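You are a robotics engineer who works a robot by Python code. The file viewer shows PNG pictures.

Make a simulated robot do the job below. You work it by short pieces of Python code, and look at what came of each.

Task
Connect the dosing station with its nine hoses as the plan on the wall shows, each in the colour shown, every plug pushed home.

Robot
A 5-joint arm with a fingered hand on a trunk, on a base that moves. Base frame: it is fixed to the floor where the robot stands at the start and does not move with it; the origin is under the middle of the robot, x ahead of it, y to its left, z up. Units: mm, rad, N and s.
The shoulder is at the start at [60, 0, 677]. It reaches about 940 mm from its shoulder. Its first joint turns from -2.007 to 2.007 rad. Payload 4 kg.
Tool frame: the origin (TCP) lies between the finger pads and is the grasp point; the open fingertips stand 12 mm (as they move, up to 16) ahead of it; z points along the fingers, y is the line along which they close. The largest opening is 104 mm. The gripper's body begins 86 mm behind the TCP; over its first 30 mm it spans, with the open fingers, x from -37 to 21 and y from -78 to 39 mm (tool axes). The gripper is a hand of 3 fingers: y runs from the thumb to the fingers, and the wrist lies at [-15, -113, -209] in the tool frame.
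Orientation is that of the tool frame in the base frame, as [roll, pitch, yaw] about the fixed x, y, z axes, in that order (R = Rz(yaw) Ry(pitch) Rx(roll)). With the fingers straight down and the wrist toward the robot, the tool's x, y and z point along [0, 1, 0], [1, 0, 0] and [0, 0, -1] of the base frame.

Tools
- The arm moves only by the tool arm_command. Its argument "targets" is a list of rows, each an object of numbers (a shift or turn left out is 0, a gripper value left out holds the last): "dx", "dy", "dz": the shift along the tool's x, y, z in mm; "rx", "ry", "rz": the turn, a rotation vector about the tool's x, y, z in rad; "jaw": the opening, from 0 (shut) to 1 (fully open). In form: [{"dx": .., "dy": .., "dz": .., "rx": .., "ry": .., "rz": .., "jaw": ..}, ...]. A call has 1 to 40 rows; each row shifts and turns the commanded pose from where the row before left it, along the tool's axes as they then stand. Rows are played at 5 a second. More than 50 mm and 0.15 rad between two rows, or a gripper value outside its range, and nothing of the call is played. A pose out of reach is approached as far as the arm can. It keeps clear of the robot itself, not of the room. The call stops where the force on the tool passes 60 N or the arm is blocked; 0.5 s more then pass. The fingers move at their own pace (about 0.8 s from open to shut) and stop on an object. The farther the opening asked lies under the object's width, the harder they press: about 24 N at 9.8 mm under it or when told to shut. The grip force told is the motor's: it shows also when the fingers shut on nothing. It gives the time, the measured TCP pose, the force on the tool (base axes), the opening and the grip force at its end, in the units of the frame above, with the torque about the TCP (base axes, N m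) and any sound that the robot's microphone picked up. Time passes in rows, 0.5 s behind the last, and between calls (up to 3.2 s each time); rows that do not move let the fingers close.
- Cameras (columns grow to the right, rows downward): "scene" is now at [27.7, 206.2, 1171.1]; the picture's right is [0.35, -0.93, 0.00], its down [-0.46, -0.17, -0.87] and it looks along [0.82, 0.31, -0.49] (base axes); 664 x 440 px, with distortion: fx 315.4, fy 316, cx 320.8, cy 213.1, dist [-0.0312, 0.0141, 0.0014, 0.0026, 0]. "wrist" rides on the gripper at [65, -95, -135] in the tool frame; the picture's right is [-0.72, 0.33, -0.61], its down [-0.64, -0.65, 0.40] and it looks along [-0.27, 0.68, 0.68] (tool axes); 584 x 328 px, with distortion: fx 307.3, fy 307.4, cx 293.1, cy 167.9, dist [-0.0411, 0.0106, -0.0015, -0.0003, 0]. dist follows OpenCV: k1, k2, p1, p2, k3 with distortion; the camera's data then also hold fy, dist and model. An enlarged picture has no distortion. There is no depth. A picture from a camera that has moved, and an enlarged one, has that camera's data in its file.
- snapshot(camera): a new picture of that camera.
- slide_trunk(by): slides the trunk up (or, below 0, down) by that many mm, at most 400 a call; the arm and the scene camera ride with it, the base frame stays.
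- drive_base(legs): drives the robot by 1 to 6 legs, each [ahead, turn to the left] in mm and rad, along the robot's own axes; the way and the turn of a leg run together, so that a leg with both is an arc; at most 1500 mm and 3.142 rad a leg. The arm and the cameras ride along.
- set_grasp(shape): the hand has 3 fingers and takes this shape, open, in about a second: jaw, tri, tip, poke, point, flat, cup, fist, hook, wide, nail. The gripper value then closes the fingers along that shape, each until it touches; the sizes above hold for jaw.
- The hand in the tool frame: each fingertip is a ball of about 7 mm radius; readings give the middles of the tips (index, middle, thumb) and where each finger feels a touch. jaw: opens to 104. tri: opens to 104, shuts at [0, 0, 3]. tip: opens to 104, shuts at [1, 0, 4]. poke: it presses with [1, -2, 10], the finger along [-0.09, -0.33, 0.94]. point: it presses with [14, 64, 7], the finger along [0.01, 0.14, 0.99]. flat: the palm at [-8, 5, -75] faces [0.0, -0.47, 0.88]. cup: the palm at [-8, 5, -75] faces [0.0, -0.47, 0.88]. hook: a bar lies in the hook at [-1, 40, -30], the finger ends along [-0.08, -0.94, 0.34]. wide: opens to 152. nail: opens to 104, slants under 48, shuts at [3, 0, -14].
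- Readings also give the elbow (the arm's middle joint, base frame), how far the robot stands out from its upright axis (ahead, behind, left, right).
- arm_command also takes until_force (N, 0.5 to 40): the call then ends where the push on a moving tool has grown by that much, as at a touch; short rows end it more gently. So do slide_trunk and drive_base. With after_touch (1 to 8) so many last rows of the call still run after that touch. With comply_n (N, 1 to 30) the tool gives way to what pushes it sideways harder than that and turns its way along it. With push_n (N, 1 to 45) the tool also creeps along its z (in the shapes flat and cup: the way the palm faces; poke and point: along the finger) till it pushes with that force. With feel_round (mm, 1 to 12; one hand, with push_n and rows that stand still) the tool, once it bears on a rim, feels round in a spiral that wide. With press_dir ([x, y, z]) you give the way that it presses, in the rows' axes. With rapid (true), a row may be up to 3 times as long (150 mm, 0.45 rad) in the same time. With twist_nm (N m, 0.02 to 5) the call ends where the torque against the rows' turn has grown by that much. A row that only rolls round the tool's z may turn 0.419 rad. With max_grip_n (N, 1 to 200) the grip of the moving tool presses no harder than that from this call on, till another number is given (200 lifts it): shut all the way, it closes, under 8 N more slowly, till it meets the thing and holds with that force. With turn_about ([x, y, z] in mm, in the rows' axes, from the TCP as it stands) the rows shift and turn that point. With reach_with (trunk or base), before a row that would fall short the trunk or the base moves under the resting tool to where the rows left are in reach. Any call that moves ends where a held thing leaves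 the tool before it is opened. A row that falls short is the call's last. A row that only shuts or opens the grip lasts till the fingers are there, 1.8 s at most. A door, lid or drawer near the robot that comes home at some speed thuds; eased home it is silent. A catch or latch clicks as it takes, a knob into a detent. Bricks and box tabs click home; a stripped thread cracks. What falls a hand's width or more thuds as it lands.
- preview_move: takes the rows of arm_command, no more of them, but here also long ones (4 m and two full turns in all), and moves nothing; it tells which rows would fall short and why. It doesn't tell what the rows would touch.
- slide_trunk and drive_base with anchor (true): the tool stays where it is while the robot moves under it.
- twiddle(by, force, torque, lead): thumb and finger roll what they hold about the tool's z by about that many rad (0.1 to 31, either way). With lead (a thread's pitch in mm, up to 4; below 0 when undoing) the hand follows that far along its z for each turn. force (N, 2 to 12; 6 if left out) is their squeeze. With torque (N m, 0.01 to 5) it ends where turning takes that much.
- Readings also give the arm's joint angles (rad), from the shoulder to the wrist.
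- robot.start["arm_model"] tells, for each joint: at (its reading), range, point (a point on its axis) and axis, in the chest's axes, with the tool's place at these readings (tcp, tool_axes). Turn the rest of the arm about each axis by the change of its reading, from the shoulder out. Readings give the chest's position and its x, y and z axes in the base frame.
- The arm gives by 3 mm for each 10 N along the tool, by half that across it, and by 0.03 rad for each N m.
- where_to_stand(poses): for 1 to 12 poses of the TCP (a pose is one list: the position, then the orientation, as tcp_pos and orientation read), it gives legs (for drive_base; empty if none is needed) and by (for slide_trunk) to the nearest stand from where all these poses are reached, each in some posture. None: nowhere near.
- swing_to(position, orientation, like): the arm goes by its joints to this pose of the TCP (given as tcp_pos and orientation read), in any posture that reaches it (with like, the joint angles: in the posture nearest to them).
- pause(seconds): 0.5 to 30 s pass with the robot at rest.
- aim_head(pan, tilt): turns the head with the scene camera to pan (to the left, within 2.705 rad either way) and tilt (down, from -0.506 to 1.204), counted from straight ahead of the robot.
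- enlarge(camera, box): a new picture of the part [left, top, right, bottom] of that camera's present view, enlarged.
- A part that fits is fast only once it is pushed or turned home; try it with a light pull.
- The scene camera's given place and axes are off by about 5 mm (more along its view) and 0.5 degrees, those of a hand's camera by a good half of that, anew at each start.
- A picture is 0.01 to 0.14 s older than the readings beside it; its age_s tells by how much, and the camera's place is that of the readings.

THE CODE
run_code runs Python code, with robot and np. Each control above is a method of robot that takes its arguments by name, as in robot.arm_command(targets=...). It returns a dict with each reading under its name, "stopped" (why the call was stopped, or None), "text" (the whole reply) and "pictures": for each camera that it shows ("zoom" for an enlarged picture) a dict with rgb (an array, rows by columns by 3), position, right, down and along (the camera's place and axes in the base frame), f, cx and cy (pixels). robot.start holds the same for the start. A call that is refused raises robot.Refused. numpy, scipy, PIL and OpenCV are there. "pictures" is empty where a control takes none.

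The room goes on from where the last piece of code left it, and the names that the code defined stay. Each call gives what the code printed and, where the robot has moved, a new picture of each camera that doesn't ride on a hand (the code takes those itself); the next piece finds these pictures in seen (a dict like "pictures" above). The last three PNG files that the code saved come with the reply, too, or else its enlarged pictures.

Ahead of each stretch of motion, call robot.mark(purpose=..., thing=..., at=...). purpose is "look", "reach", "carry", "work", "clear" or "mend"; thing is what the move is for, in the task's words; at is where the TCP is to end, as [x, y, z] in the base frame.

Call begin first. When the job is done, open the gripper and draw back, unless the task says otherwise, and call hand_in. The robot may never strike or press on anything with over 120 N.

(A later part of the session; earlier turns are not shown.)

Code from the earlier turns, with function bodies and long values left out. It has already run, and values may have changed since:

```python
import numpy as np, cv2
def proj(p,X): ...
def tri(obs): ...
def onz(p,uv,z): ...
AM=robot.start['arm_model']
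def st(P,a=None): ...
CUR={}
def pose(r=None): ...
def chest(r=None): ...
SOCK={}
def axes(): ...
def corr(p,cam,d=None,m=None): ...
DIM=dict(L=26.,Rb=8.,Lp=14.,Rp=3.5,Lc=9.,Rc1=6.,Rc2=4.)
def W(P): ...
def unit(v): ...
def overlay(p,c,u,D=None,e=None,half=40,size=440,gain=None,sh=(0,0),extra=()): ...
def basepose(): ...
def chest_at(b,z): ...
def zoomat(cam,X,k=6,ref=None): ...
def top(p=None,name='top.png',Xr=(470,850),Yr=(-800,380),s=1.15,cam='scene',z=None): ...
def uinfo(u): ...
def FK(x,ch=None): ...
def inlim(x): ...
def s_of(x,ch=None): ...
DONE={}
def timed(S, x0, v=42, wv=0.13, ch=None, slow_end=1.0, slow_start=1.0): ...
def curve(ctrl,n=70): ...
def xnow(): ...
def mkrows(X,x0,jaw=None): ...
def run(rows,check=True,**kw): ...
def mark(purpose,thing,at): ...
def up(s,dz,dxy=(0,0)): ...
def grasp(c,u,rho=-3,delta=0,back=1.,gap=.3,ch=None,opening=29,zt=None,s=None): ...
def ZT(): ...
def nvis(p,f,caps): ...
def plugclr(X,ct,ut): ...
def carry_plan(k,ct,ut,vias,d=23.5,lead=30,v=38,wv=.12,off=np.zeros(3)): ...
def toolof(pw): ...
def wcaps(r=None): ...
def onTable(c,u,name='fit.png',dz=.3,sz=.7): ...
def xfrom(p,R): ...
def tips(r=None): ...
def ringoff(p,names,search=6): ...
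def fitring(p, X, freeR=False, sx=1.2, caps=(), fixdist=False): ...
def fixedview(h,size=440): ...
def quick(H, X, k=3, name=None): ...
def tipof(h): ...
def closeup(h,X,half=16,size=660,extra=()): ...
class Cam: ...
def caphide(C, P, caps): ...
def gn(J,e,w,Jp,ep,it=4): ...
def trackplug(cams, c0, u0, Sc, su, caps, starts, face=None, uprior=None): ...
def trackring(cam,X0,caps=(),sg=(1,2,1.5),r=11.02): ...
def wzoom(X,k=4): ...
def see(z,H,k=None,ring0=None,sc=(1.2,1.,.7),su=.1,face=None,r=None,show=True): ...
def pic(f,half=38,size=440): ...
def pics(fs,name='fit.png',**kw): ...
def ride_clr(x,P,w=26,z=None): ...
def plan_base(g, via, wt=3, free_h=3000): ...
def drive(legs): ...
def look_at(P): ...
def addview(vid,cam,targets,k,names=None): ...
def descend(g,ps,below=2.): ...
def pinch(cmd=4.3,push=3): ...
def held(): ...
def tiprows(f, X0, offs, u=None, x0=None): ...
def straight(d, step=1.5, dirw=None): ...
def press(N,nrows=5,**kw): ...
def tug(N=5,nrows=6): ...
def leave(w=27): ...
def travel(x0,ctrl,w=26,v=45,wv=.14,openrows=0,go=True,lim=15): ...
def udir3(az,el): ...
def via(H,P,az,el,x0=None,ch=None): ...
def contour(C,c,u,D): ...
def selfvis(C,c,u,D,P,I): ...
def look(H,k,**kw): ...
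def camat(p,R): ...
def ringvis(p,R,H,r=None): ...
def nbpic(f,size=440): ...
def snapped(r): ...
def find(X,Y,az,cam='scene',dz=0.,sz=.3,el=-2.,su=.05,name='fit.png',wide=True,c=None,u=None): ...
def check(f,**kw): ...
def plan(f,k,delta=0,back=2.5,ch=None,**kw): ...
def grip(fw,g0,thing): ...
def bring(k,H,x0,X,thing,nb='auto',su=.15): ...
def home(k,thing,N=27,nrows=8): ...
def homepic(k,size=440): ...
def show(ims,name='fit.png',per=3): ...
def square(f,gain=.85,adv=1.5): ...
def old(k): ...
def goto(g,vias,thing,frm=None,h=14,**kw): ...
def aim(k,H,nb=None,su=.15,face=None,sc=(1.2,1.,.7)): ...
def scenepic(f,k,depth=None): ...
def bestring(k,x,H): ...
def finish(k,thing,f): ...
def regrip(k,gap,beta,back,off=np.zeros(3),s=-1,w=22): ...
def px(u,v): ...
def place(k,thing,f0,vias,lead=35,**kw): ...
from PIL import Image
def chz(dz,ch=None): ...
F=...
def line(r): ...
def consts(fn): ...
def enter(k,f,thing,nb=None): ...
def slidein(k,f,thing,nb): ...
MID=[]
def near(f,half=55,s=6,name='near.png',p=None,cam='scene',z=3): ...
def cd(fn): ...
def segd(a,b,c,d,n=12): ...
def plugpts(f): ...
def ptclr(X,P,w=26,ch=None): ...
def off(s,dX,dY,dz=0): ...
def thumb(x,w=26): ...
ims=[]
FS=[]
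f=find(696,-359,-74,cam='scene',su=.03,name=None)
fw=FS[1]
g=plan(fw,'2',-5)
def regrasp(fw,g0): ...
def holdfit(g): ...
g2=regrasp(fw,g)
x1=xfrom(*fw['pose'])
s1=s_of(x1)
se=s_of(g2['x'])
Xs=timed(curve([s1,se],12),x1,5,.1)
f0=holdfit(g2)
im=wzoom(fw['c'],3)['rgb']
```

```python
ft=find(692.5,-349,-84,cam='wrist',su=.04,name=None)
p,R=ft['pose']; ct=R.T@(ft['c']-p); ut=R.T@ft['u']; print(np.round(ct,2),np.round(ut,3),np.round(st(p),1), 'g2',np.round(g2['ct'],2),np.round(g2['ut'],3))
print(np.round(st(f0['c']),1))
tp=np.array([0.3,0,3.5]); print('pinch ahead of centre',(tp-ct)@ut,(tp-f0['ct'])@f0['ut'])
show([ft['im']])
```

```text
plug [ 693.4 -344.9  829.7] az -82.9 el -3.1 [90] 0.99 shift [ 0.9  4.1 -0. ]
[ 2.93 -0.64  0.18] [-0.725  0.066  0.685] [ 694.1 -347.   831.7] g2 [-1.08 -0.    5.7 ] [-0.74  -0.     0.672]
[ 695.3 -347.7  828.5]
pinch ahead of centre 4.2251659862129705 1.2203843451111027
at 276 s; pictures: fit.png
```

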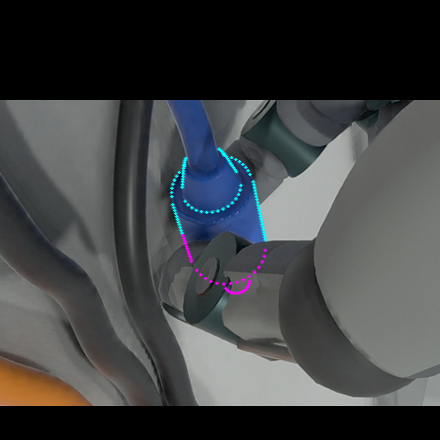

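```python
H=dict(ct=ct,ut=ut)
x0,X=carry_plan('2',ct,ut,[((690,-342,875),.04),((675,-280,940),.4),((700,-190,972),.85)],d=21.5,lead=35,v=40,wv=.14)
F=bring('2',H,x0,X,'blue hose plug')
ims=[pic(q) for q in F[:1]+MID[-1:]+F[1:]]+[scenepic(F[-1],'2')]
if 'nb' in F[0]: ims.append(nbpic(F[0]))
show(ims)
```

```text
rows 18 lim True path {'table': (5.5, 'ttip', 0)} pin gap 8.3 home {'unit': (-0.7, 'ttip', 0)} roll 56.0 q [-0.391  0.276  1.606  0.604 -2.375]
visible {'WATER': (np.float64(1.0), 236, 0.76), 'A': (np.float64(1.0), 229, 0.79), 'B': (np.float64(0.33), 267, 0.67), 'C': (np.float64(1.0), 276, 0.65), 'D': (np.float64(1.0), 309, 0.58)}
t 280.2 stop None tcp [675.9, 419.9, 963.8] st [ 779.9 -157.8  963.8] ori [-1.984, 0.429, -1.74] F [-0.4, 0.2, -0.2] M [0.0, -0.01, 0.01] w 8.1 gf 10.3 q [-0.379  0.213  1.689  0.583 -2.391] chest [54.8, 170.3, 900.1]
  > touch: [[0.1, 7.9, 4.2], -, [0.0, -8.0, 3.0]]
   tips [0.7, 12.0, 4.4] [-0.3, -13.7, 3.2] mid [-7.4, -2.2, -58.5]
in hand [ 3.01 -0.87  0.3 ] beta 41.5 yaw 2.0 az 0.6 el 2.5 inl [88] 0.98
   ring WATER [-1.7  0.2  1.4] 89 90 tip-ring [-8.  -1.1 -0.3]
t 281.3 stop None tcp [678.2, 424.5, 965.3] st [ 784.7 -156.   965.3] ori [-2.032, 0.414, -1.773] F [-0.7, 0.1, -0.8] M [0.02, -0.04, 0.0] w 8.1 gf 10.8 q [-0.386  0.243  1.628  0.658 -2.367] chest [54.9, 170.4, 900.1]
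  > touch: [[0.6, 8.4, 4.6], -, [-0.2, -8.4, 2.7]]
in hand [ 3.1  -0.91  0.35] beta 40.5 yaw 1.2 az 0.2 el 1.6 inl [88] 0.98
   ring WATER [-1.3  0.2  0.6] 76 90 tip-ring [-3.6 -0.1  0.1]
t 284.6 stop stopped in row 7: the force on the tool changed by as much as was asked; the commanded pose now lies on the row's line, as far along as the tool got tcp [683.7, 429.4, 964.3] st [ 792.1 -156.2  964.3] ori [-2.032, 0.416, -1.772] F [-0.4, -1.0, 0.6] M [0.01, 0.04, 0.0] w 7.3 gf 20.5 q [-0.389  0.265  1.599  0.665 -2.361] chest [54.8, 170.2, 900.2]
  > touch: [[0.7, 7.7, 3.9], -, [0.2, -8.3, 3.5]]
   tips [1.6, 11.9, 5.0] [0.3, -13.2, 3.0] mid [-7.4, -2.2, -58.5]
in hand [ 3.56 -0.87  0.23] beta 40.1 yaw -0.5 az -0.4 el 3.2 inl [87] 0.99
   ring WATER [-1.8  1.1  1. ] 83 90 tip-ring [ 4.3 -0.1  0.1]
Traceback (most recent call last):
  File "code119", line 3, in <module>
    F=bring('2',H,x0,X,'blue hose plug')
TypeError: can only concatenate list (not "dict") to list
at 285 s; pictures: scene, 525_zoom.png, 527_zoom.png, 528_zoom.png
```

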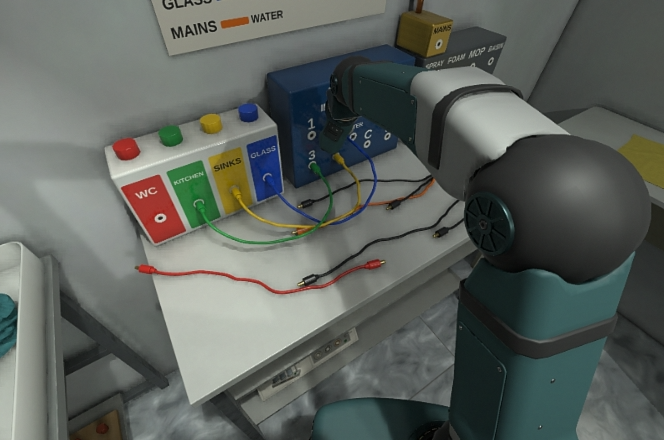

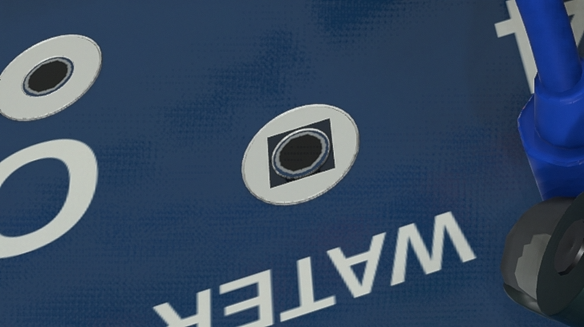

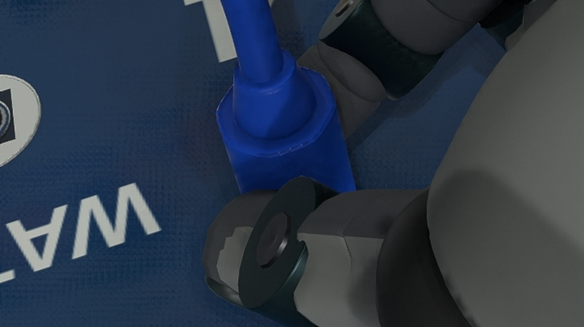

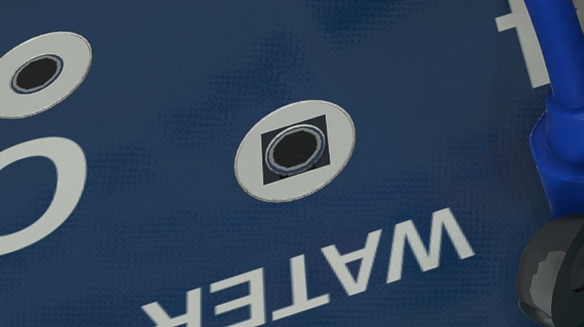

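```python
_sl=slidein
def slidein(k,f,thing,nb): return [_sl(k,f,thing,nb)]
f=aim('2',MID[-1],'WATER',face=SOCK['2'],sc=(1.2,1,.5))
ims=finish('2','blue hose plug',f); show(ims); print(DONE)
```

```text
in hand [ 3.56 -0.86  0.23] beta 40.1 yaw -0.4 az -0.4 el 3.2 inl [87] 0.99
   ring WATER [-1.8  1.1  1. ] 81 90 tip-ring [ 4.3 -0.1  0. ]
t 286.1 stop None tcp [688.6, 433.5, 966.2] st [ 798.5 -156.6  966.2] ori [-2.038, 0.415, -1.773] F [-15.6, -12.4, 0.7] M [-0.08, 0.05, -0.04] w 8.1 gf 23.3 q [-0.394  0.293  1.56   0.682 -2.36 ] chest [53.3, 168.9, 898.1]
  > mean force: [-9.27, -8.21, 0.33]
  > touch: [[1.0, 8.4, 2.9], -, [1.7, -8.4, 3.2]]
   tips [0.8, 10.7, 4.2] [2.2, -13.3, 2.6] mid [-7.4, -2.2, -58.5]
    []
t 287.2 stop None tcp [691.3, 436.3, 965.8] st [ 802.4 -156.4  965.8] ori [-2.041, 0.41, -1.772] F [-17.5, -15.4, 0.0] M [-0.11, 0.15, 0.0] w 8.1 gf 24.3 q [-0.396  0.304  1.545  0.691 -2.361] chest [53.3, 168.9, 898.1]
  > mean force: [-15.69, -12.51, -0.28]
  > touch: [[0.2, 8.5, 6.0], -, [1.0, -9.6, 3.4]]
  > heard: snap
   tips [0.8, 10.7, 4.2] [2.3, -13.7, 3.1] mid [-7.4, -2.2, -58.5]
    ['heard: snap']
t 288.6 stop None tcp [689.5, 435.5, 965.5] st [ 800.5 -155.7  965.5] ori [-2.03, 0.415, -1.767] F [4.9, 4.0, 2.3] M [0.02, 0.0, 0.01] w 7.3 gf 23.8 q [-0.393  0.283  1.574  0.67  -2.367] chest [54.8, 169.9, 898.7]
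  > mean force: [0.3, -1.08, 1.27]
  > touch: [[0.0, 7.5, 3.8], -, [0.0, -9.5, 2.2]]
   tips [0.8, 10.7, 4.2] [0.2, -13.7, 2.9] mid [-7.4, -2.2, -58.5]
    pull 6.3
t 290.8 stop None tcp [689.5, 435.9, 965.8] st [ 800.8 -155.5  965.8] ori [-2.033, 0.413, -1.768] F [-0.2, -0.2, -1.1] M [0.02, 0.0, 0.0] w 26.6 gf 0.1 q [-0.394  0.288  1.567  0.675 -2.365] chest [54.3, 169.6, 898.7]
  > mean force: [0.41, 0.47, 0.92]
{'GLASS': 'blue', '4': 'yellow', 'SINKS': 'yellow plug into SINKS', '3': 'green plug into IN 3', 'KITCHEN': 'green plug into KITCHEN', '2': 'blue hose plug'}
at 291 s; pictures: scene, fit.png
```

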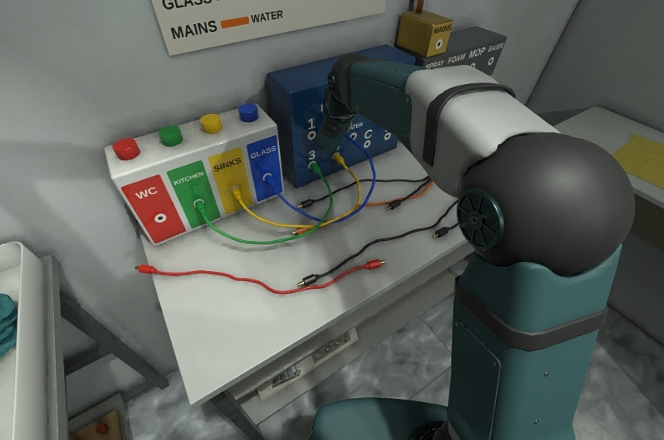

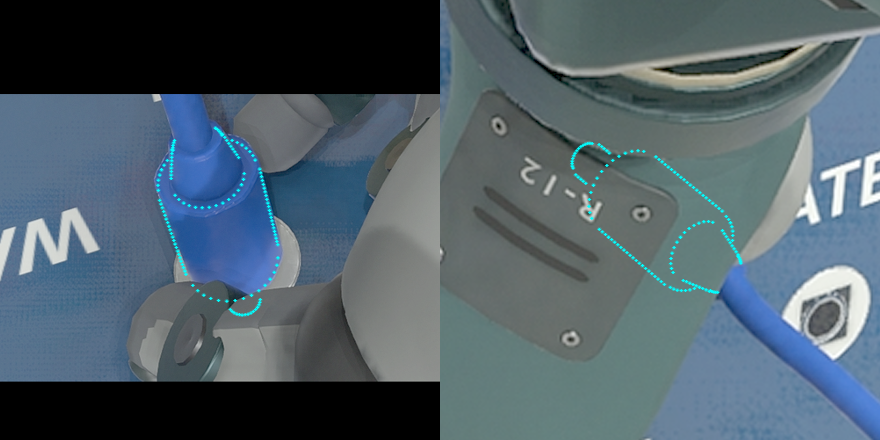

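```python
rR=find(528,-64,-103,name=None)
for dz in (0,-40,40):
  for d in (-4,0,7):
    g=grasp(rR['c'],rR['u'],delta=d,back=0,gap=0,opening=26,ch=chz(dz),s=-1); print(dz,d,np.round(g['x'],2),g['beta'],g['ok'])
print(AM if len(str(AM))<2500 else AM.keys()); cd(inlim)
```

```text
plug [527.9 -64.2 829.7] az -103.3 el -3.2 [149] 0.99 shift [-0.1 -0.2  0. ]
0 -4 [-0.3  -0.32  2.56  0.25 -0.09] 6.2 False
0 0 [-0.31 -0.32  2.56  0.25 -0.16] 8.9 False
0 7 [-0.32 -0.32  2.57  0.23 -0.3 ] 13.7 False
-40 -4 [-0.3  -0.39  2.48  0.4  -0.09] 6.2 False
-40 0 [-0.31 -0.39  2.49  0.4  -0.16] 8.9 False
-40 7 [-0.32 -0.4   2.49  0.38 -0.3 ] 13.7 False
40 -4 [-0.3  -0.22  2.62  0.09 -0.09] 6.2 False
40 0 [-0.31 -0.22  2.62  0.09 -0.16] 8.9 False
40 7 [-0.32 -0.22  2.62  0.07 -0.3 ] 13.7 False
{'at': [-1.2315, -0.30997, 0.0, 0.85416, 0.0, 1.45299, 0.04817], 'range': [[-1.95477, 1.95477], [-0.31416, 2.70526], [0.0, 0.0], [0.03491, 2.56563], [0.0, 0.0], [-2.00713, 2.00713], [-3.00197, 3.00197]], 'point': [[60.0, 0.0, -99.9], [60.0, -0.1, 0.1], [49.7, -29.4, 97.0], [37.4, -64.1, 334.7], [46.3, -38.9, 451.1], [87.9, 78.8, 657.4], [109.1, 138.9, 628.5]], 'axis': [[0.0, 0.0001, -1.0], [-0.943, 0.3328, 0.0], [0.0, 0.0, 0.0], [-0.943, 0.3328, 0.0], [0.0, 0.0, 0.0], [-0.943, 0.3328, 0.0], [0.303, 0.8586, -0.4135]], 'slides': [False, False, False, False, False, False, False], 'tcp': [138.6, 273.0, 528.7], 'tool_axes': [[-0.9353, 0.3512, 0.0439], [0.3284, 0.815, 0.4774], [0.1319, 0.4609, -0.8776]]}
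inlim: bool x LO > x HI < & .all C0 C1 return_value
at 291 s; pictures: 541_zoom.png
```

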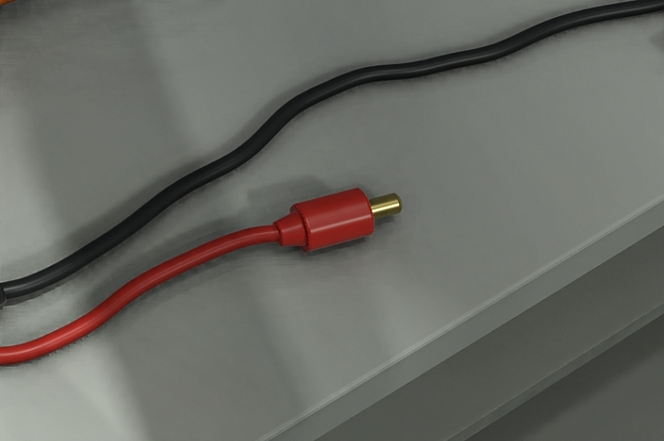

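```python
cd(plan_base); cd(ride_clr); cd(basepose); cd(chest_at)
print(basepose())
for J in ([228,229,-20],[222,213,-38],[230,240,-8]):
    legs,P=plan_base([J[0],J[1],np.radians(J[2])],np.radians(-90)); ch2=chest_at(P[-1],chest()[0][2])
    print(np.round(legs,2),np.round(np.array(P)[:,:2].max(0)))
    for d in (3,7): plan(rR,'1',d,back=-1,ch=ch2)
```

```text
plan_base: make_cell make_cell make_cell basepose C0 =>b; np .array g None 2 binary_slice C1 b None 2 binary_slice - =>d; d np .cos via C1 np .sin via C1 build_list2 @ =>dist; b free_h g build_tuple3 <code object res at 0x55ef35b99400, file "<string>", line 5> make_functio set_function =>res; least_squares res 0 via b 2 [] - dist 0 0 g 2 [] via - build_list6 np .tile 100 0.3 build_list2 3 C2 ('x_scale',) C3 =>s; s .x .reshape -1 2 C2 =>legs; 0 legs 0 2 build_list2 0 build_tuple2 =>; 0 legs (1, 1) =>; roll_legs b legs 8 C3 =>P; print 'legs' legs .round 2 C1 .tolist C0 'end' P -1 None 2 build_slice2 build_tuple2 [] .round C0 np .degrees P (-1, 2) [] C1 .round C0 'X' P None None build_slice2 0 build_tuple2 [] .min C0 .round C0 P None None build_slice2 0 build_tuple2 [] .max C0 .round C0 C8 legs, P build_tuple2 return_value 

ride_clr: z copy pop_jump_if_ chest C0 0 [] 2 [] =>z; build_map0 =>best; P get_iter for_iter =>b; clearance x, w chest_at b, z C2 ('ch',) C3 .items C0 get_iter for_iter unpack_seque =>k; unpack_seque =>d, n; d, best .get k (60,) C2 0 [] bool(<) pop_jump_if_ jump_backwar round float d C1 C1 str n C1 build_tuple2 best, k =>; jump_backwar end_for jump_backwar end_for best return_value 

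basepose: chest C0 unpack_seque =>c, Rc; st c C1 =>s; np .array s 0 [] s 1 [] np .arctan2 Rc (1, 0) [] Rc (0, 0) [] C2 ang - build_list3 C1 return_value 

chest_at: W b 0 [] b 1 [] z build_list3 C1 Rot .from_euler 'z' b 2 [] ang + C2 .as_matrix C0 build_tuple2 return_value 

[155.814  86.225  -0.668]
legs [[0.0, -1.0], [-164.06, 0.0], [0.0, 1.32]] end [172. 250.] -20.0 X 156.0 172.0
[[   0.     -1.  ]
 [-164.06    0.  ]
 [   0.      1.32]] [172. 250.]
grasp [ 0.395 -0.131  2.456  0.024 -0.734] s -1.0 beta 31.7 True {'table': (0.2, 'ttip', 0)} | home [ 0.099  0.431  1.309  0.917 -2.425] True roll 54.0 {'unit': (-2.4, 'ttip', 0)}
grasp [ 0.387 -0.142  2.493 -0.047 -0.824] s -1.0 beta 36.2 True {'table': (0.3, 'ttip', 0)} | home [ 0.102  0.384  1.408  0.798 -2.503] True roll 58.0 {'unit': (-2.4, 'ttip', 0)}
legs [[0.0, -1.02], [-164.8, 0.0], [0.0, 1.02]] end [175. 250.] -38.0 X 156.0 175.0
[[   0.     -1.02]
 [-164.8     0.  ]
 [   0.      1.02]] [175. 250.]
grasp [ 0.047 -0.144  2.457  0.056 -0.686] s -1.0 beta 29.4 True {'table': (0.1, 'ttip', 0)} | home [-0.242  0.457  1.253  0.987 -2.359] True roll 52.0 {'unit': (-2.4, 'ttip', 0)}
grasp [ 0.039 -0.156  2.49  -0.005 -0.774] s -1.0 beta 33.7 True {'table': (0.2, 'ttip', 0)} | home [-0.241  0.409  1.349  0.876 -2.427] True roll 55.0 {'unit': (-2.4, 'ttip', 0)}
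legs [[0.0, -0.99], [-162.8, 0.0], [0.0, 1.52]] end [171. 248.] -8.0 X 156.0 171.0
[[   0.     -0.99]
 [-162.8     0.  ]
 [   0.      1.52]] [171. 248.]
grasp [ 0.624 -0.115  2.448  0.003 -0.762] s -1.0 beta 33.1 True {'table': (0.2, 'ttip', 0)} | home [ 0.326  0.423  1.332  0.877 -2.467] True roll 56.0 {'unit': (-2.4, 'ttip', 0)}
grasp [ 0.616 -0.126  2.488 -0.074 -0.854] s -1.0 beta 37.8 True {'table': (0.3, 'ttip', 0)} | home [ 0.329  0.376  1.435  0.75  -2.552] True roll 60.0 {'unit': (-2.4, 'ttip', 0)}
at 291 s; pictures: none, as the robot has not moved
```

```python
legs,P=plan_base([228,229,np.radians(-20)],np.radians(-90)); ch2=chest_at(P[-1],chest()[0][2])
x0,s0,s1=leave()
sv=np.r_[W((600,-325,965)),2.5,-1.0]
ctrl=[s0,s1,np.r_[W((690,-190,1010)),s0[3:]+.4*(sv-s0)[3:]],sv]
X=travel(x0,ctrl,go=False); print(np.round(X[-1],2),ride_clr(X[-1],P),np.round(st(FK(X[-1],ch2)[0])),np.round(st(s1[:3])))
```

```text
legs [[0.0, -1.0], [-164.06, 0.0], [0.0, 1.32]] end [172. 250.] -20.0 X 156.0 172.0
rows 17 lim True {'unit': (4.3, 'ttip', 0), 'plug 2': (0.8, 'ttip', 0)}
[ 0.05  0.12  1.72  0.66 -1.  ] {'bottles': (45, 'prox')} [722.  -2. 965.] [ 786. -124.  986.]
at 291 s; pictures: none, as the robot has not moved
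```

```python
sv=np.r_[W((555,-280,950)),2.45,-0.9]
ctrl=[s0,s1,np.r_[W((680,-170,1005)),s0[3:]+.4*(sv-s0)[3:]],sv]
X=travel(x0,ctrl,go=False); print(np.round(X[-1],2),ride_clr(X[-1],P),np.round(st(FK(X[-1],ch2)[0])))
assert all(inlim(x) for x in X)
mark('clear','blue hose plug',sv[:3]); travel(x0,ctrl)
mark('reach','red hose plug',FK(X[-1],ch2)[0]); drive(legs)
print(basepose())
```

```text
rows 18 lim True {'unit': (4.2, 'ttip', 0), 'plug 2': (0.7, 'ttip', 0)}
[ 0.05 -0.08  2.    0.53 -0.9 ] {} [666.  27. 950.]
rows 18 lim True {'unit': (4.2, 'ttip', 0), 'plug 2': (0.7, 'ttip', 0)}
t 294.7 stop None tcp [594.1, 174.9, 949.1] st [ 552.4 -280.   949.1] ori [-2.968, 0.521, 2.381] F [0.9, 0.9, -0.1] M [-0.01, -0.01, 0.03] w 26.6 gf 0.0 q [ 0.049 -0.079  2.     0.532 -0.901] chest [54.3, 169.5, 898.7]
t 301.9 stop None tcp [461.7, 483.4, 949.1] st [667.5  35.3 949.1] ori [-2.972, 0.524, 2.71] F [0.0, 1.0, -0.4] M [-0.01, 0.01, 0.01] w 26.6 gf 0.0 q [ 0.051 -0.08   2.004  0.524 -0.902] chest [-45.4, 303.2, 898.2]
base [175. 252.] -19.3 J1 [231. 232.]
[174.843 251.836  -0.337]
at 302 s; pictures: scene
```

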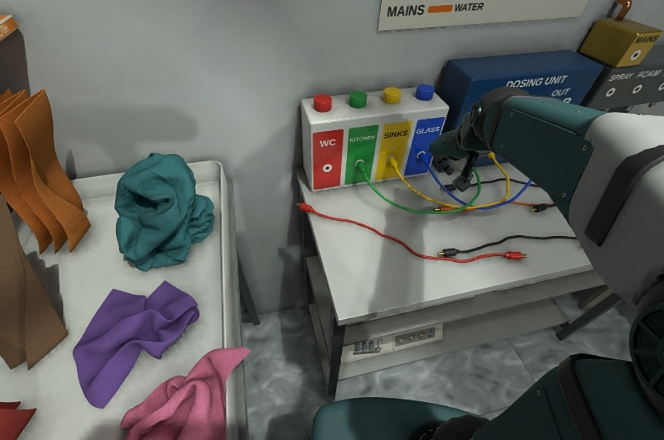

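```python
rR=find(528,-64,-103,name=None)
g=plan(rR,'1',6.5,back=-1)
def hover(g,vias,thing,h=14,**kw):
    x0=xnow();s0=s_of(x0);sg=s_of(g['x'])
    ctrl=[s0]+[np.r_[W(P),s0[3:]+a*(sg-s0)[3:]] for P,a in vias]+[up(sg,h+40),up(sg,h)]
    mark('reach',thing,sg[:3]); return travel(x0,ctrl,**kw)
X=hover(g,[((570,-55,925),.7)],'red hose plug',go=False)
assert all(inlim(x) for x in X)
hover(g,[((570,-55,925),.7)],'red hose plug')
fw=check(rR,name=None); show([rR['im'],fw['im']])
```

```text
plug [528.9 -63.3 829.7] az -104.5 el -0.7 [139] 0.95 shift [0.9 0.7 0. ]
grasp [ 0.409 -0.14   2.481 -0.021 -0.796] s -1.0 beta 32.3 True {'table': (0.2, 'ttip', 0)} | home [ 0.118  0.417  1.333  0.897 -2.442] True roll 55.0 {'unit': (-2.4, 'ttip', 0)}
rows 9 lim True {'table': (14.2, 'ttip', 8)}
rows 9 lim True {'table': (14.2, 'ttip', 8)}
t 304.1 stop None tcp [428.2, 314.6, 849.4] st [527.4 -64.6 849.4] ori [-3.137, 0.552, 2.189] F [-0.4, 0.4, -0.3] M [0.01, -0.02, -0.02] w 26.6 gf 0.0 q [ 0.41  -0.169  2.456  0.035 -0.798] chest [-45.4, 303.2, 898.2]
plug [529.4 -65.5 829.8] az -105.4 el 0.6 [96] 0.91 shift [ 0.5 -2.2  0.1]
at 304 s; pictures: scene, fit.png
```

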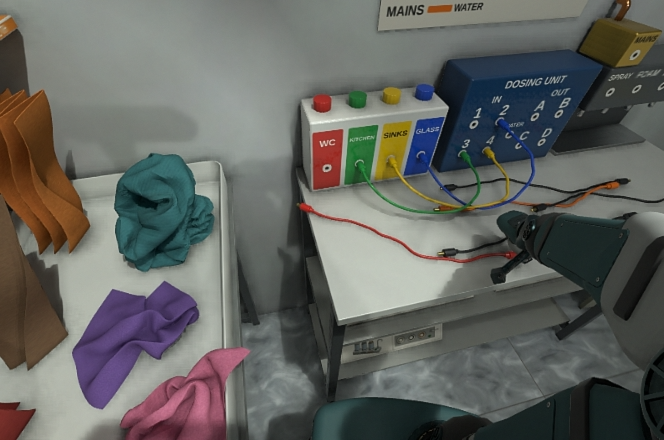

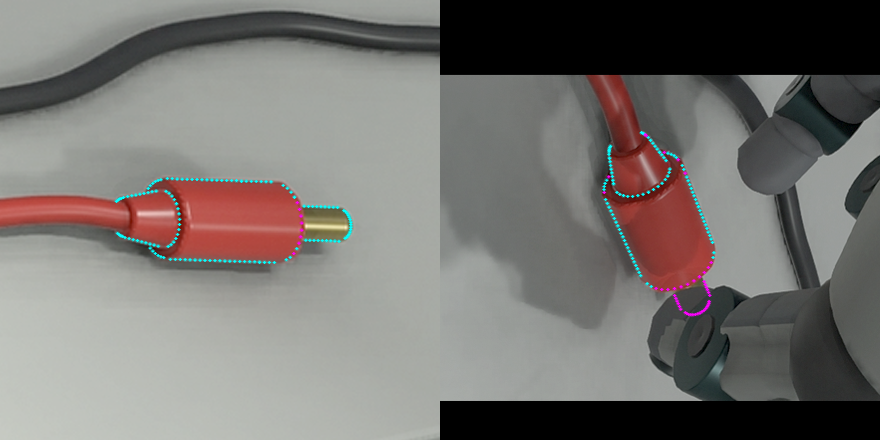

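```python
def grip2(fw,g0,thing):
    g=regrasp(fw,g0); mark('reach',thing,FK(g['x'])[0]); descend(g,fw['pose']); pinch(.8)
    p,R=pose(); c=p+R@(g['ct']+[0,-.5,0]); u=R@g['ut']; S=st(c)
    az=np.degrees(np.arctan2(*(np.array(axes())@u)[[1,0]]))
    ft=find(S[0],S[1],az,cam='wrist',su=.04,name=None)
    p,R=ft['pose']; ft['ct']=R.T@(ft['c']-p); ft['ut']=ut=R.T@ft['u']
    # slide along the view ray till the plug is centred between the tips
    v=unit(ft['ct']-np.array([65,-95,-135.])); ft['ct']=ft['ct']+.6*(-.6-ft['ct'][1])/v[1]*v
    n=unit(np.cross(ut,[0,1,0])); n*=np.sign(n[2]); tp=np.array([.4,-.5,3.4])
    print('   ct',np.round(ft['ct'],1),'beta',round(np.degrees(np.arcsin(ut[2])),1),'yaw',round(np.degrees(np.arcsin(ut[1])),1),'ahead',round((tp-ft['ct'])@ut,1),'outward',round((ft['ct']-tp)@n,2))
    return ft
fw['u']=udir3(-104.5,-2)
g=plan(fw,'1',7,back=-1)
f0=grip2(fw,g,'red hose plug'); show([f0['im']])
V=[((535,-95,862),.03),((590,-165,930),.3),((700,-130,975),.85)]
x0,X=carry_plan('1',f0['ct'],f0['ut'],V,d=21.5,lead=35,v=40,wv=.14)
print([round(float(np.linalg.norm(st(FK(x)[0])-[761,335,830]))) for x in X])
```

```text
grasp [ 0.409 -0.136  2.481 -0.033 -0.81 ] s -1.0 beta 34.3 True {'table': (0.2, 'ttip', 0)} | home [ 0.118  0.396  1.377  0.844 -2.476] True roll 57.0 {'unit': (-2.4, 'ttip', 0)}
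t 306.1 stop stopped in row 7: the force on the tool changed by as much as was asked; the commanded pose now lies on the row's line, as far along as the tool got tcp [429.5, 317.6, 831.4] st [530.4 -63.3 831.4] ori [3.138, 0.561, 2.199] F [0.1, 1.5, 0.4] M [-0.01, 0.01, 0.02] w 26.5 gf 0.0 q [ 0.403 -0.131  2.482 -0.038 -0.806] chest [-45.4, 303.2, 898.2]
  > touch: [-, -, [2.6, -25.2, 11.9]]
   at touch [ 1.4  1.5 -2.2]
t 307.2 stop None tcp [429.8, 317.9, 831.8] st [530.8 -63.3 831.8] ori [3.136, 0.564, 2.197] F [1.0, 1.0, 2.6] M [0.0, -0.05, 0.0] w 9.6 gf 23.8 q [ 0.401 -0.133  2.484 -0.042 -0.806] chest [-45.4, 303.2, 898.2]
  > mean force: [0.19, 0.09, 2.43]
  > touch: [[2.0, 11.2, 7.0], -, [-0.6, -8.5, 3.9]]
   tips [-0.4, 12.0, 5.2] [-0.1, -14.2, 2.8] mid [-9.5, -3.4, -47.1]
plug [532.4 -64.  829.7] az -100.6 el -0.6 [84] 0.95 shift [ 2.1 -0.2  0. ]
   ct [ 2.9 -0.1  2.2] beta 32.9 yaw -3.2 ahead 2.8 outward 0.31
rows 20 lim True path {'table': (2.9, 'ttip', 0)} pin gap 8.3 home {'unit': (-1.1, 'ttip', 0)} roll 55.0 q [ 0.121  0.428  1.31   0.942 -2.491]
[463, 473, 487, 505, 517, 522, 523, 521, 518, 513, 508, 502, 495, 488, 478, 465, 451, 445, 444, 444]
at 307 s; pictures: scene, fit.png
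```

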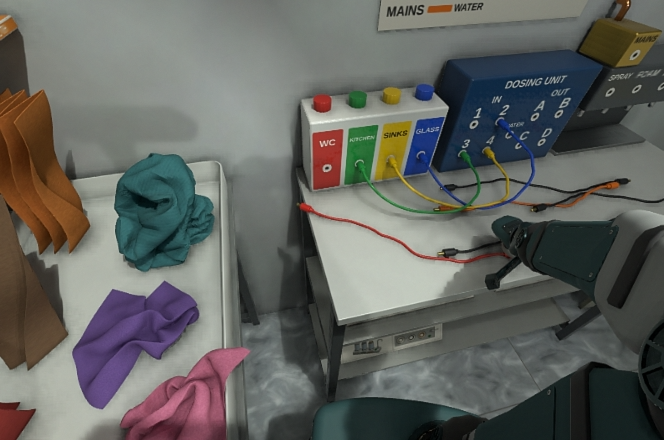

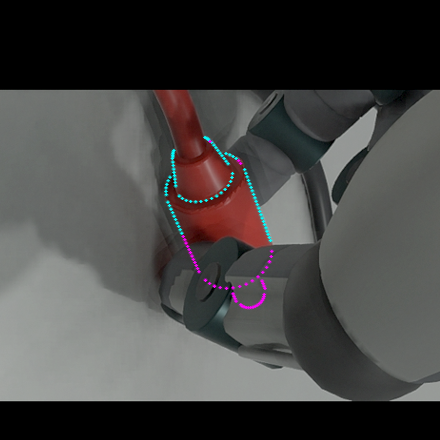

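```python
def place(k,thing,f0,vias,lead=35,X=None,**kw):
    F=[f0]; del MID[:]
    if not(held() and f0['frac']>.7): print('NOT HELD');return F,[f0['im']]
    if X is None: x0,X=carry_plan(k,f0['ct'],f0['ut'],vias,d=21.5,lead=lead,v=40,wv=.14)
    else: x0,X=X
    F+=bring(k,f0,x0,X,thing,**kw);f=F[-1];ims=[pic(q) for q in F[1:2]+MID+F[2:]]
    if len(F)==3 and held() and f['err'][0]>3 and f['frac']>.7 and np.degrees(np.arccos(f['u']@axes()[0]))<5.5: ims+=finish(k,thing,f)
    else: print('NOT PRESSED');ims.append(scenepic(f,k))
    return F,ims
F,ims=place('1','red hose plug',f0,V); show(ims); print(list(DONE))
```

```text
rows 20 lim True path {'table': (2.9, 'ttip', 0)} pin gap 8.3 home {'unit': (-1.1, 'ttip', 0)} roll 55.0 q [ 0.121  0.428  1.31   0.942 -2.491]
visible {'WATER': (np.float64(1.0), 268, 0.59), 'C': (np.float64(1.0), 321, 0.49), 'D': (np.float64(0.56), 365, 0.43)}
t 311.7 stop None tcp [626.9, 470.6, 966.0] st [779.  -87.3 966. ] ori [-2.113, 0.271, -1.873] F [0.9, -0.2, 0.1] M [0.01, 0.01, -0.02] w 9.2 gf 10.4 q [ 0.136  0.367  1.403  0.904 -2.505] chest [-45.2, 303.2, 898.2]
  > touch: [[1.0, 8.6, 5.0], -, [1.1, -8.0, 4.5]]
   tips [0.6, 11.9, 4.3] [0.2, -12.9, 3.2] mid [-8.3, -1.5, -58.8]
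in hand [2.22 0.02 2.3 ] beta 43.1 yaw -2.2 az -8.1 el -6.2 inl [30] 0.34
   ring WATER [0.3 0.3 0.7] 74 90 tip-ring [-7.1 -4.9 -3.7]
NOT INSERTING
NOT PRESSED
['GLASS', '4', 'SINKS', '3', 'KITCHEN', '2']
at 313 s; pictures: scene, fit.png
```

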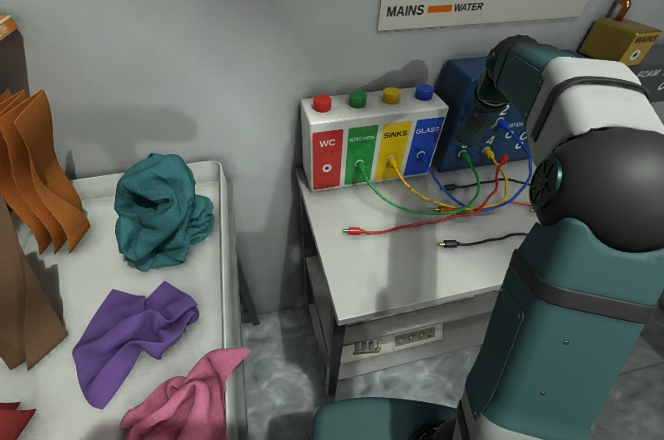

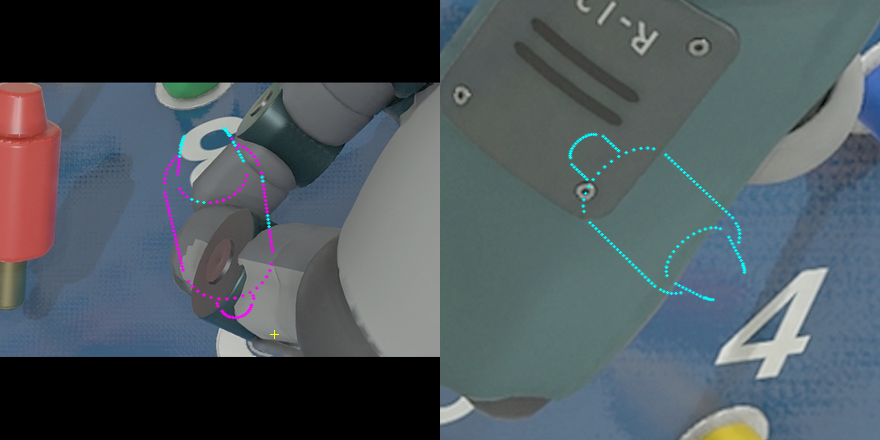

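```python
top(Xr=(480,850),Yr=(-400,340),s=1.8)
z=robot.enlarge(camera='scene',box=[410,130,550,223])['pictures']['zoom']; Image.fromarray(np.clip(255*(z['rgb']/255.)**.75,0,255).astype(np.uint8)).resize((1328,880),Image.LANCZOS).save('z.png')
print(px(504,159),px(353,231))
rL=find(*px(353,231)[:2],90)
```

```text
[ 822.044 -245.063  829.676] [665.54  244.916 829.676]
plug [666.6 242.9 829.7] az 77.0 el 2.1 [142] 0.96 shift [ 1.1 -2.   0. ]
at 313 s; pictures: top.png, z.png, fit.png
```

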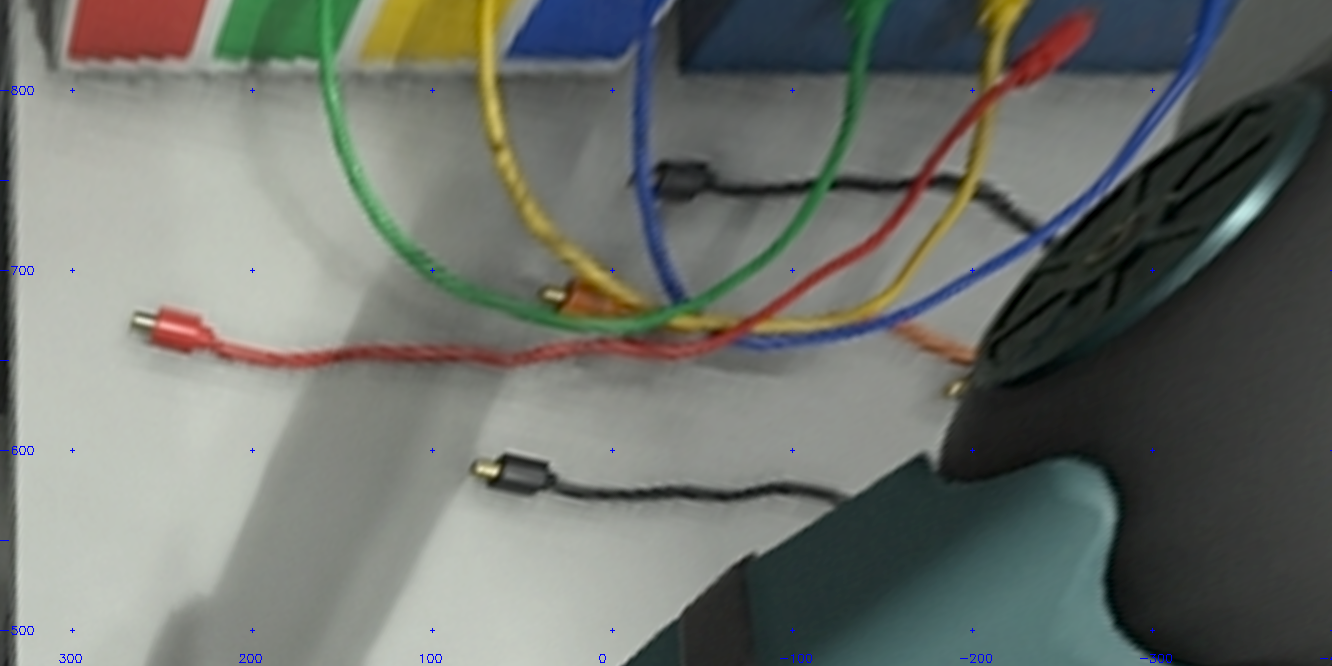

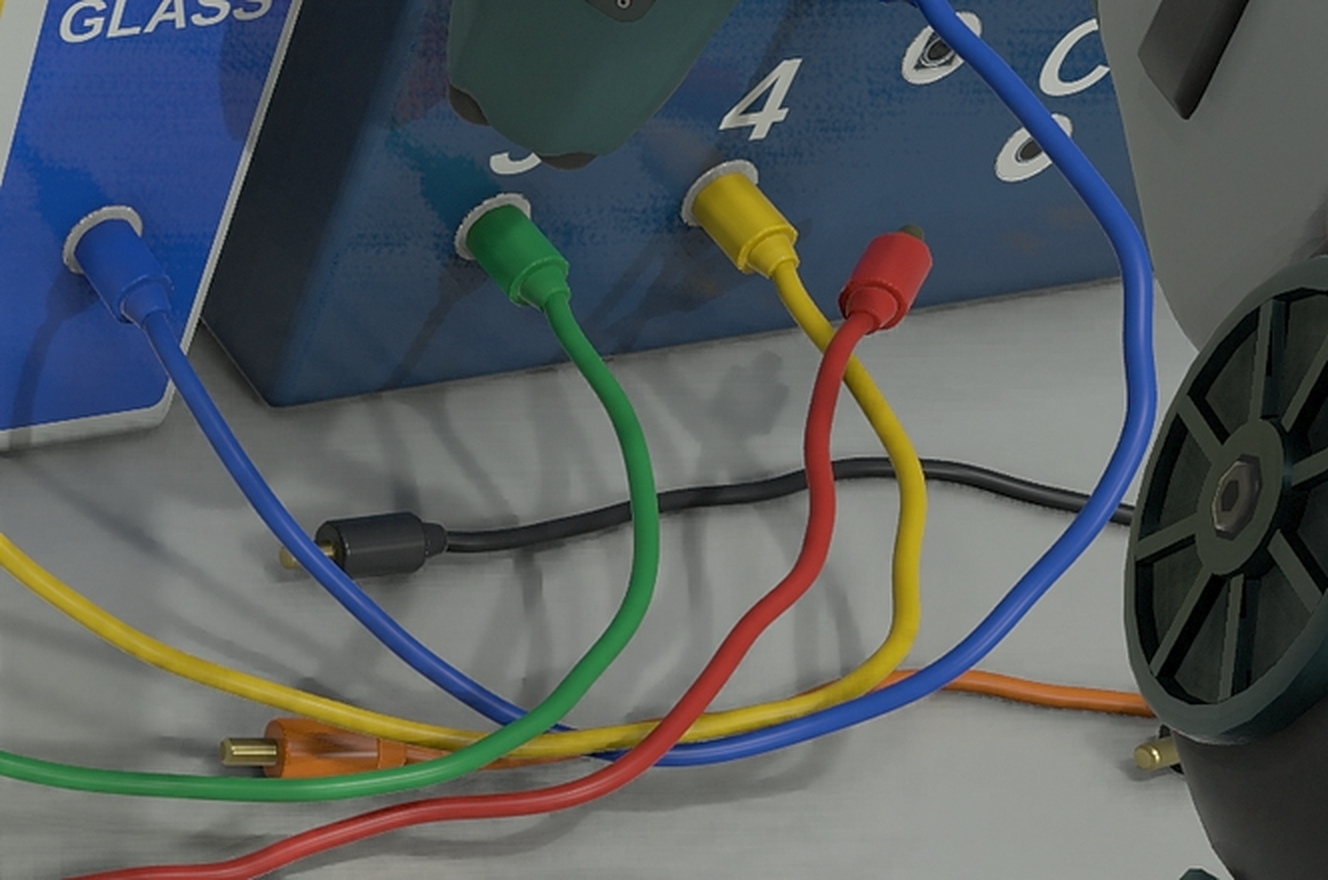

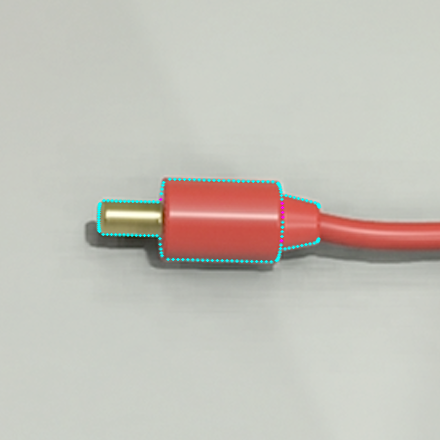

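```python
cd(find)
w=robot.snapshot(camera='wrist')['pictures']['wrist']; Image.fromarray(w['rgb']).resize((1168,656),Image.LANCZOS).save('z.png')
```

```text
find: c pop_jump_if_ W X, Y ZT C0 8.4 + dz + build_list3 C1 jump_forward c =>c; u pop_jump_if_ udir3 az, el C2 jump_forward u =>u; cam 'scene' bool(==) pop_jump_if_ zoomat cam, c 6 C3 jump_forward wzoom c 5 u * + 3 C2 =>z; Cam corr z, cam C2 C1 =>C; build_list0 =>caps; None =>ps; cam 'wrist' bool(==) pop_jump_if_ toolof z C1 =>ps; wcaps CUR build_list1 ps list_extend C6 C0 =>caps; unit np .cross build_list0 (0, 0, 1) list_extend u C2 C1 =>l; np .diag 0.125 0.125 1 sz / build_list3 C1 =>Sc; build_list0 =>st_; wide pop_jump_if_ (0, 10, -10, 20, -20) jump_forward (0, 6, -6) get_iter for_iter =>a; build_list0 ((0, 0), (3, 0), (-3, 0), (0, 3), (0, -3)) list_extend wide pop_jump_if_ build_list0 ((6, 0), (-6, 0), (0, 6), (0, -6), (4, 4), (4, -4), (-4, 4), (-4, -4)) list_extend jump_forward build_list0 + get_iter for_iter unpack_seque =>da; =>dl; st_ .append c da u * + dl l * + Rot .from_euler 'z' a True ('degrees',) C3 .apply u C1 build_tuple2 C1 jump_backwar end_for jump_backwar end_for trackplug C build_list1 c, u Sc 0.3 caps st_ C7 =>f; unit np .r_ unit f 'u' [] None 2 binary_slice C1 np .sqrt 1 u 2 [] 2 ** - C1 * u 2 [] build_tuple2 [] C1 =>u2; trackplug C build_list1 np .r_ f 'c' [] None 2 binary_slice c 2 [] build_tuple2 [] u2 Sc su, caps f 'c' [] f 'u' [] build_tuple2 build_list1 C7 =>f; ps f 'pose' =>; print 'plug' st f 'c' [] C1 .round 1 C1 uinfo f 'u' [] C1 f 'inl' [] round f 'frac' [] 2 C2 'shift' st f 'c' [] c - C1 .round 1 C1 C7 overlay C .p f 'c' [] f 'u' [] DIM f 'E' [] 0 [] 45 440 ('half', 'size') C7 f 'im' =>; name pop_jump_if_ save f 'im' [] name C2 f return_value
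at 313 s; pictures: z.png
```

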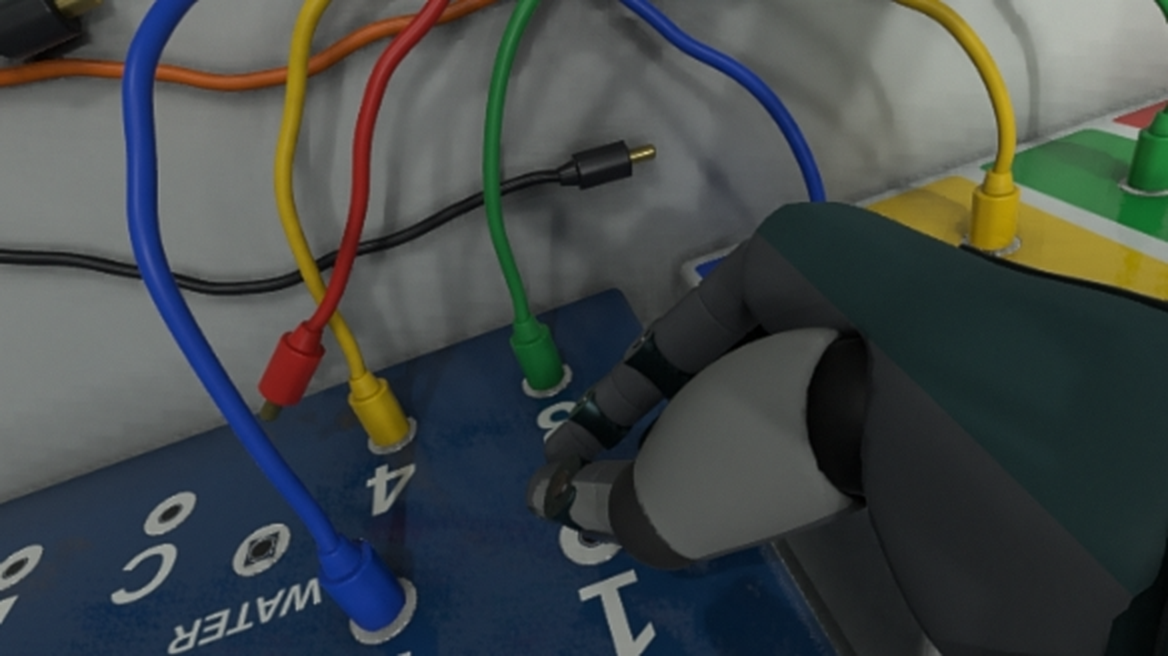

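```python
sp=robot.snapshot(camera='scene')['pictures']['scene']
wc=corr(w,'wrist'); sc_=corr(sp,'scene')
def zpx(u,v,box=(410,130,550,223)): return (box[0]+u/1328*(box[2]-box[0]),box[1]+v/880*(box[3]-box[1]))
def tri2(a,b):
    r=tri([(sc_,a),(wc,b)]); return r[0] if isinstance(r,tuple) else r
c=tri2(zpx(886,277),(146,183)); t=tri2(zpx(912,233),(134.5,207)); print(st(c),st(t),uinfo(unit(t-c)))
def find2(c,u,su=.3):
    cams=[Cam(corr(zoomat('scene',c,6),'scene'))]; z=wzoom(c,4); cams.append(Cam(corr(z,'wrist')))
    caps=wcaps(CUR,*toolof(z))
    st_=[(c+np.array(d),u) for d in ((0,0,0),(2,0,0),(-2,0,0),(0,2,0),(0,-2,0),(0,0,2),(0,0,-2))]
    f=trackplug(cams,c,u,np.eye(3)/6,su,caps,st_); f['pose']=toolof(z)
    print('plug',st(f['c']).round(1),uinfo(f['u']),f['inl'],round(f['frac'],2))
    f['ims']=[overlay(C.p,f['c'],f['u'],DIM,E,half=45,size=440) for C,E in zip(cams,f['E'])]; return f
fa=find2(c,unit(t-c)); show(fa['ims'])
```

```text
[ 766.759 -179.242  881.298] [ 783.265 -198.453  881.032] az -49.3 el -0.6
plug [ 767.7 -179.9  880.7] az -49.2 el 2.4 [123, 128] 0.9
at 313 s; pictures: fit.png
```

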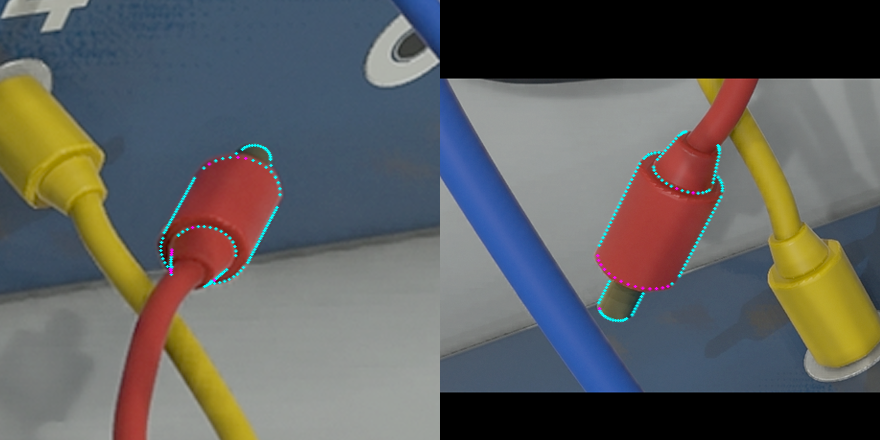

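```python
SC=dict(blue=[(935,0),(1000,70),(1070,145),(1125,230),(1140,300),(1143,390),(1120,480),(1070,560),(1000,630),(940,678),(850,715),(760,745),(680,757)],
yellow=[(785,275),(820,330),(870,400),(905,460),(912,520),(905,620),(880,675),(820,700),(720,722)],
green=[(555,305),(600,370),(635,440),(645,510),(640,590),(615,645),(560,705),(480,758),(400,785)],
red=[(862,322),(830,370),(818,440),(820,520),(800,580),(750,630),(700,700),(650,755),(570,795)])
WR=dict(blue=[(325,540),(290,490),(240,420),(190,345),(155,270),(143,200),(138,100),(150,40),(185,0)],
yellow=[(355,370),(335,325),(305,265),(287,200),(290,130),(300,50),(315,0)],green=[(520,315),(505,260),(492,200),(495,110),(510,40),(530,0)],
red=[(315,325),(340,275),(358,220),(363,150),(372,95),(400,45),(435,0)])
def dens(P,step=2):
    P=np.array(P,float); L=np.r_[0,np.cumsum(np.linalg.norm(np.diff(P,axis=0),axis=1))]; t=np.arange(0,L[-1],step)
    return np.stack([np.interp(t,L,P[:,j]) for j in range(P.shape[1])],1)
HO={}
for k in SC:
    pl=dens([zpx(*q) for q in SC[k]],.1); out=[]
    for q in WR[k]:
        best=None
        for zz in np.arange(823,972,1.):
            X=onz(wc,(q[0]/2,q[1]/2),zz); uv=np.ravel(proj(sc_,X))[:2]; d=np.linalg.norm(pl-uv,axis=1).min()
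            if best is None or d<best[0]: best=(d,X)
        if best[0]<.6: out.append(best[1])
    HO[k]=np.array(out); print(k,np.round([st(x) for x in out]).astype(int).tolist())
```

```text
blue [[761, -162, 960], [736, -162, 958], [715, -164, 953], [696, -161, 951], [682, -157, 945], [664, -150, 935], [654, -145, 923], [648, -141, 899]]
yellow [[782, -162, 874], [762, -160, 871], [736, -159, 868], [711, -153, 868], [690, -141, 866], [669, -128, 860], [657, -115, 870]]
green [[757, -89, 876], [734, -85, 873], [705, -74, 869], [686, -61, 867], [676, -51, 870]]
red [[735, -142, 892], [722, -131, 881], [703, -121, 872], [691, -114, 847], [675, -95, 881], [668, -81, 856]]
at 313 s; pictures: none, as the robot has not moved
```

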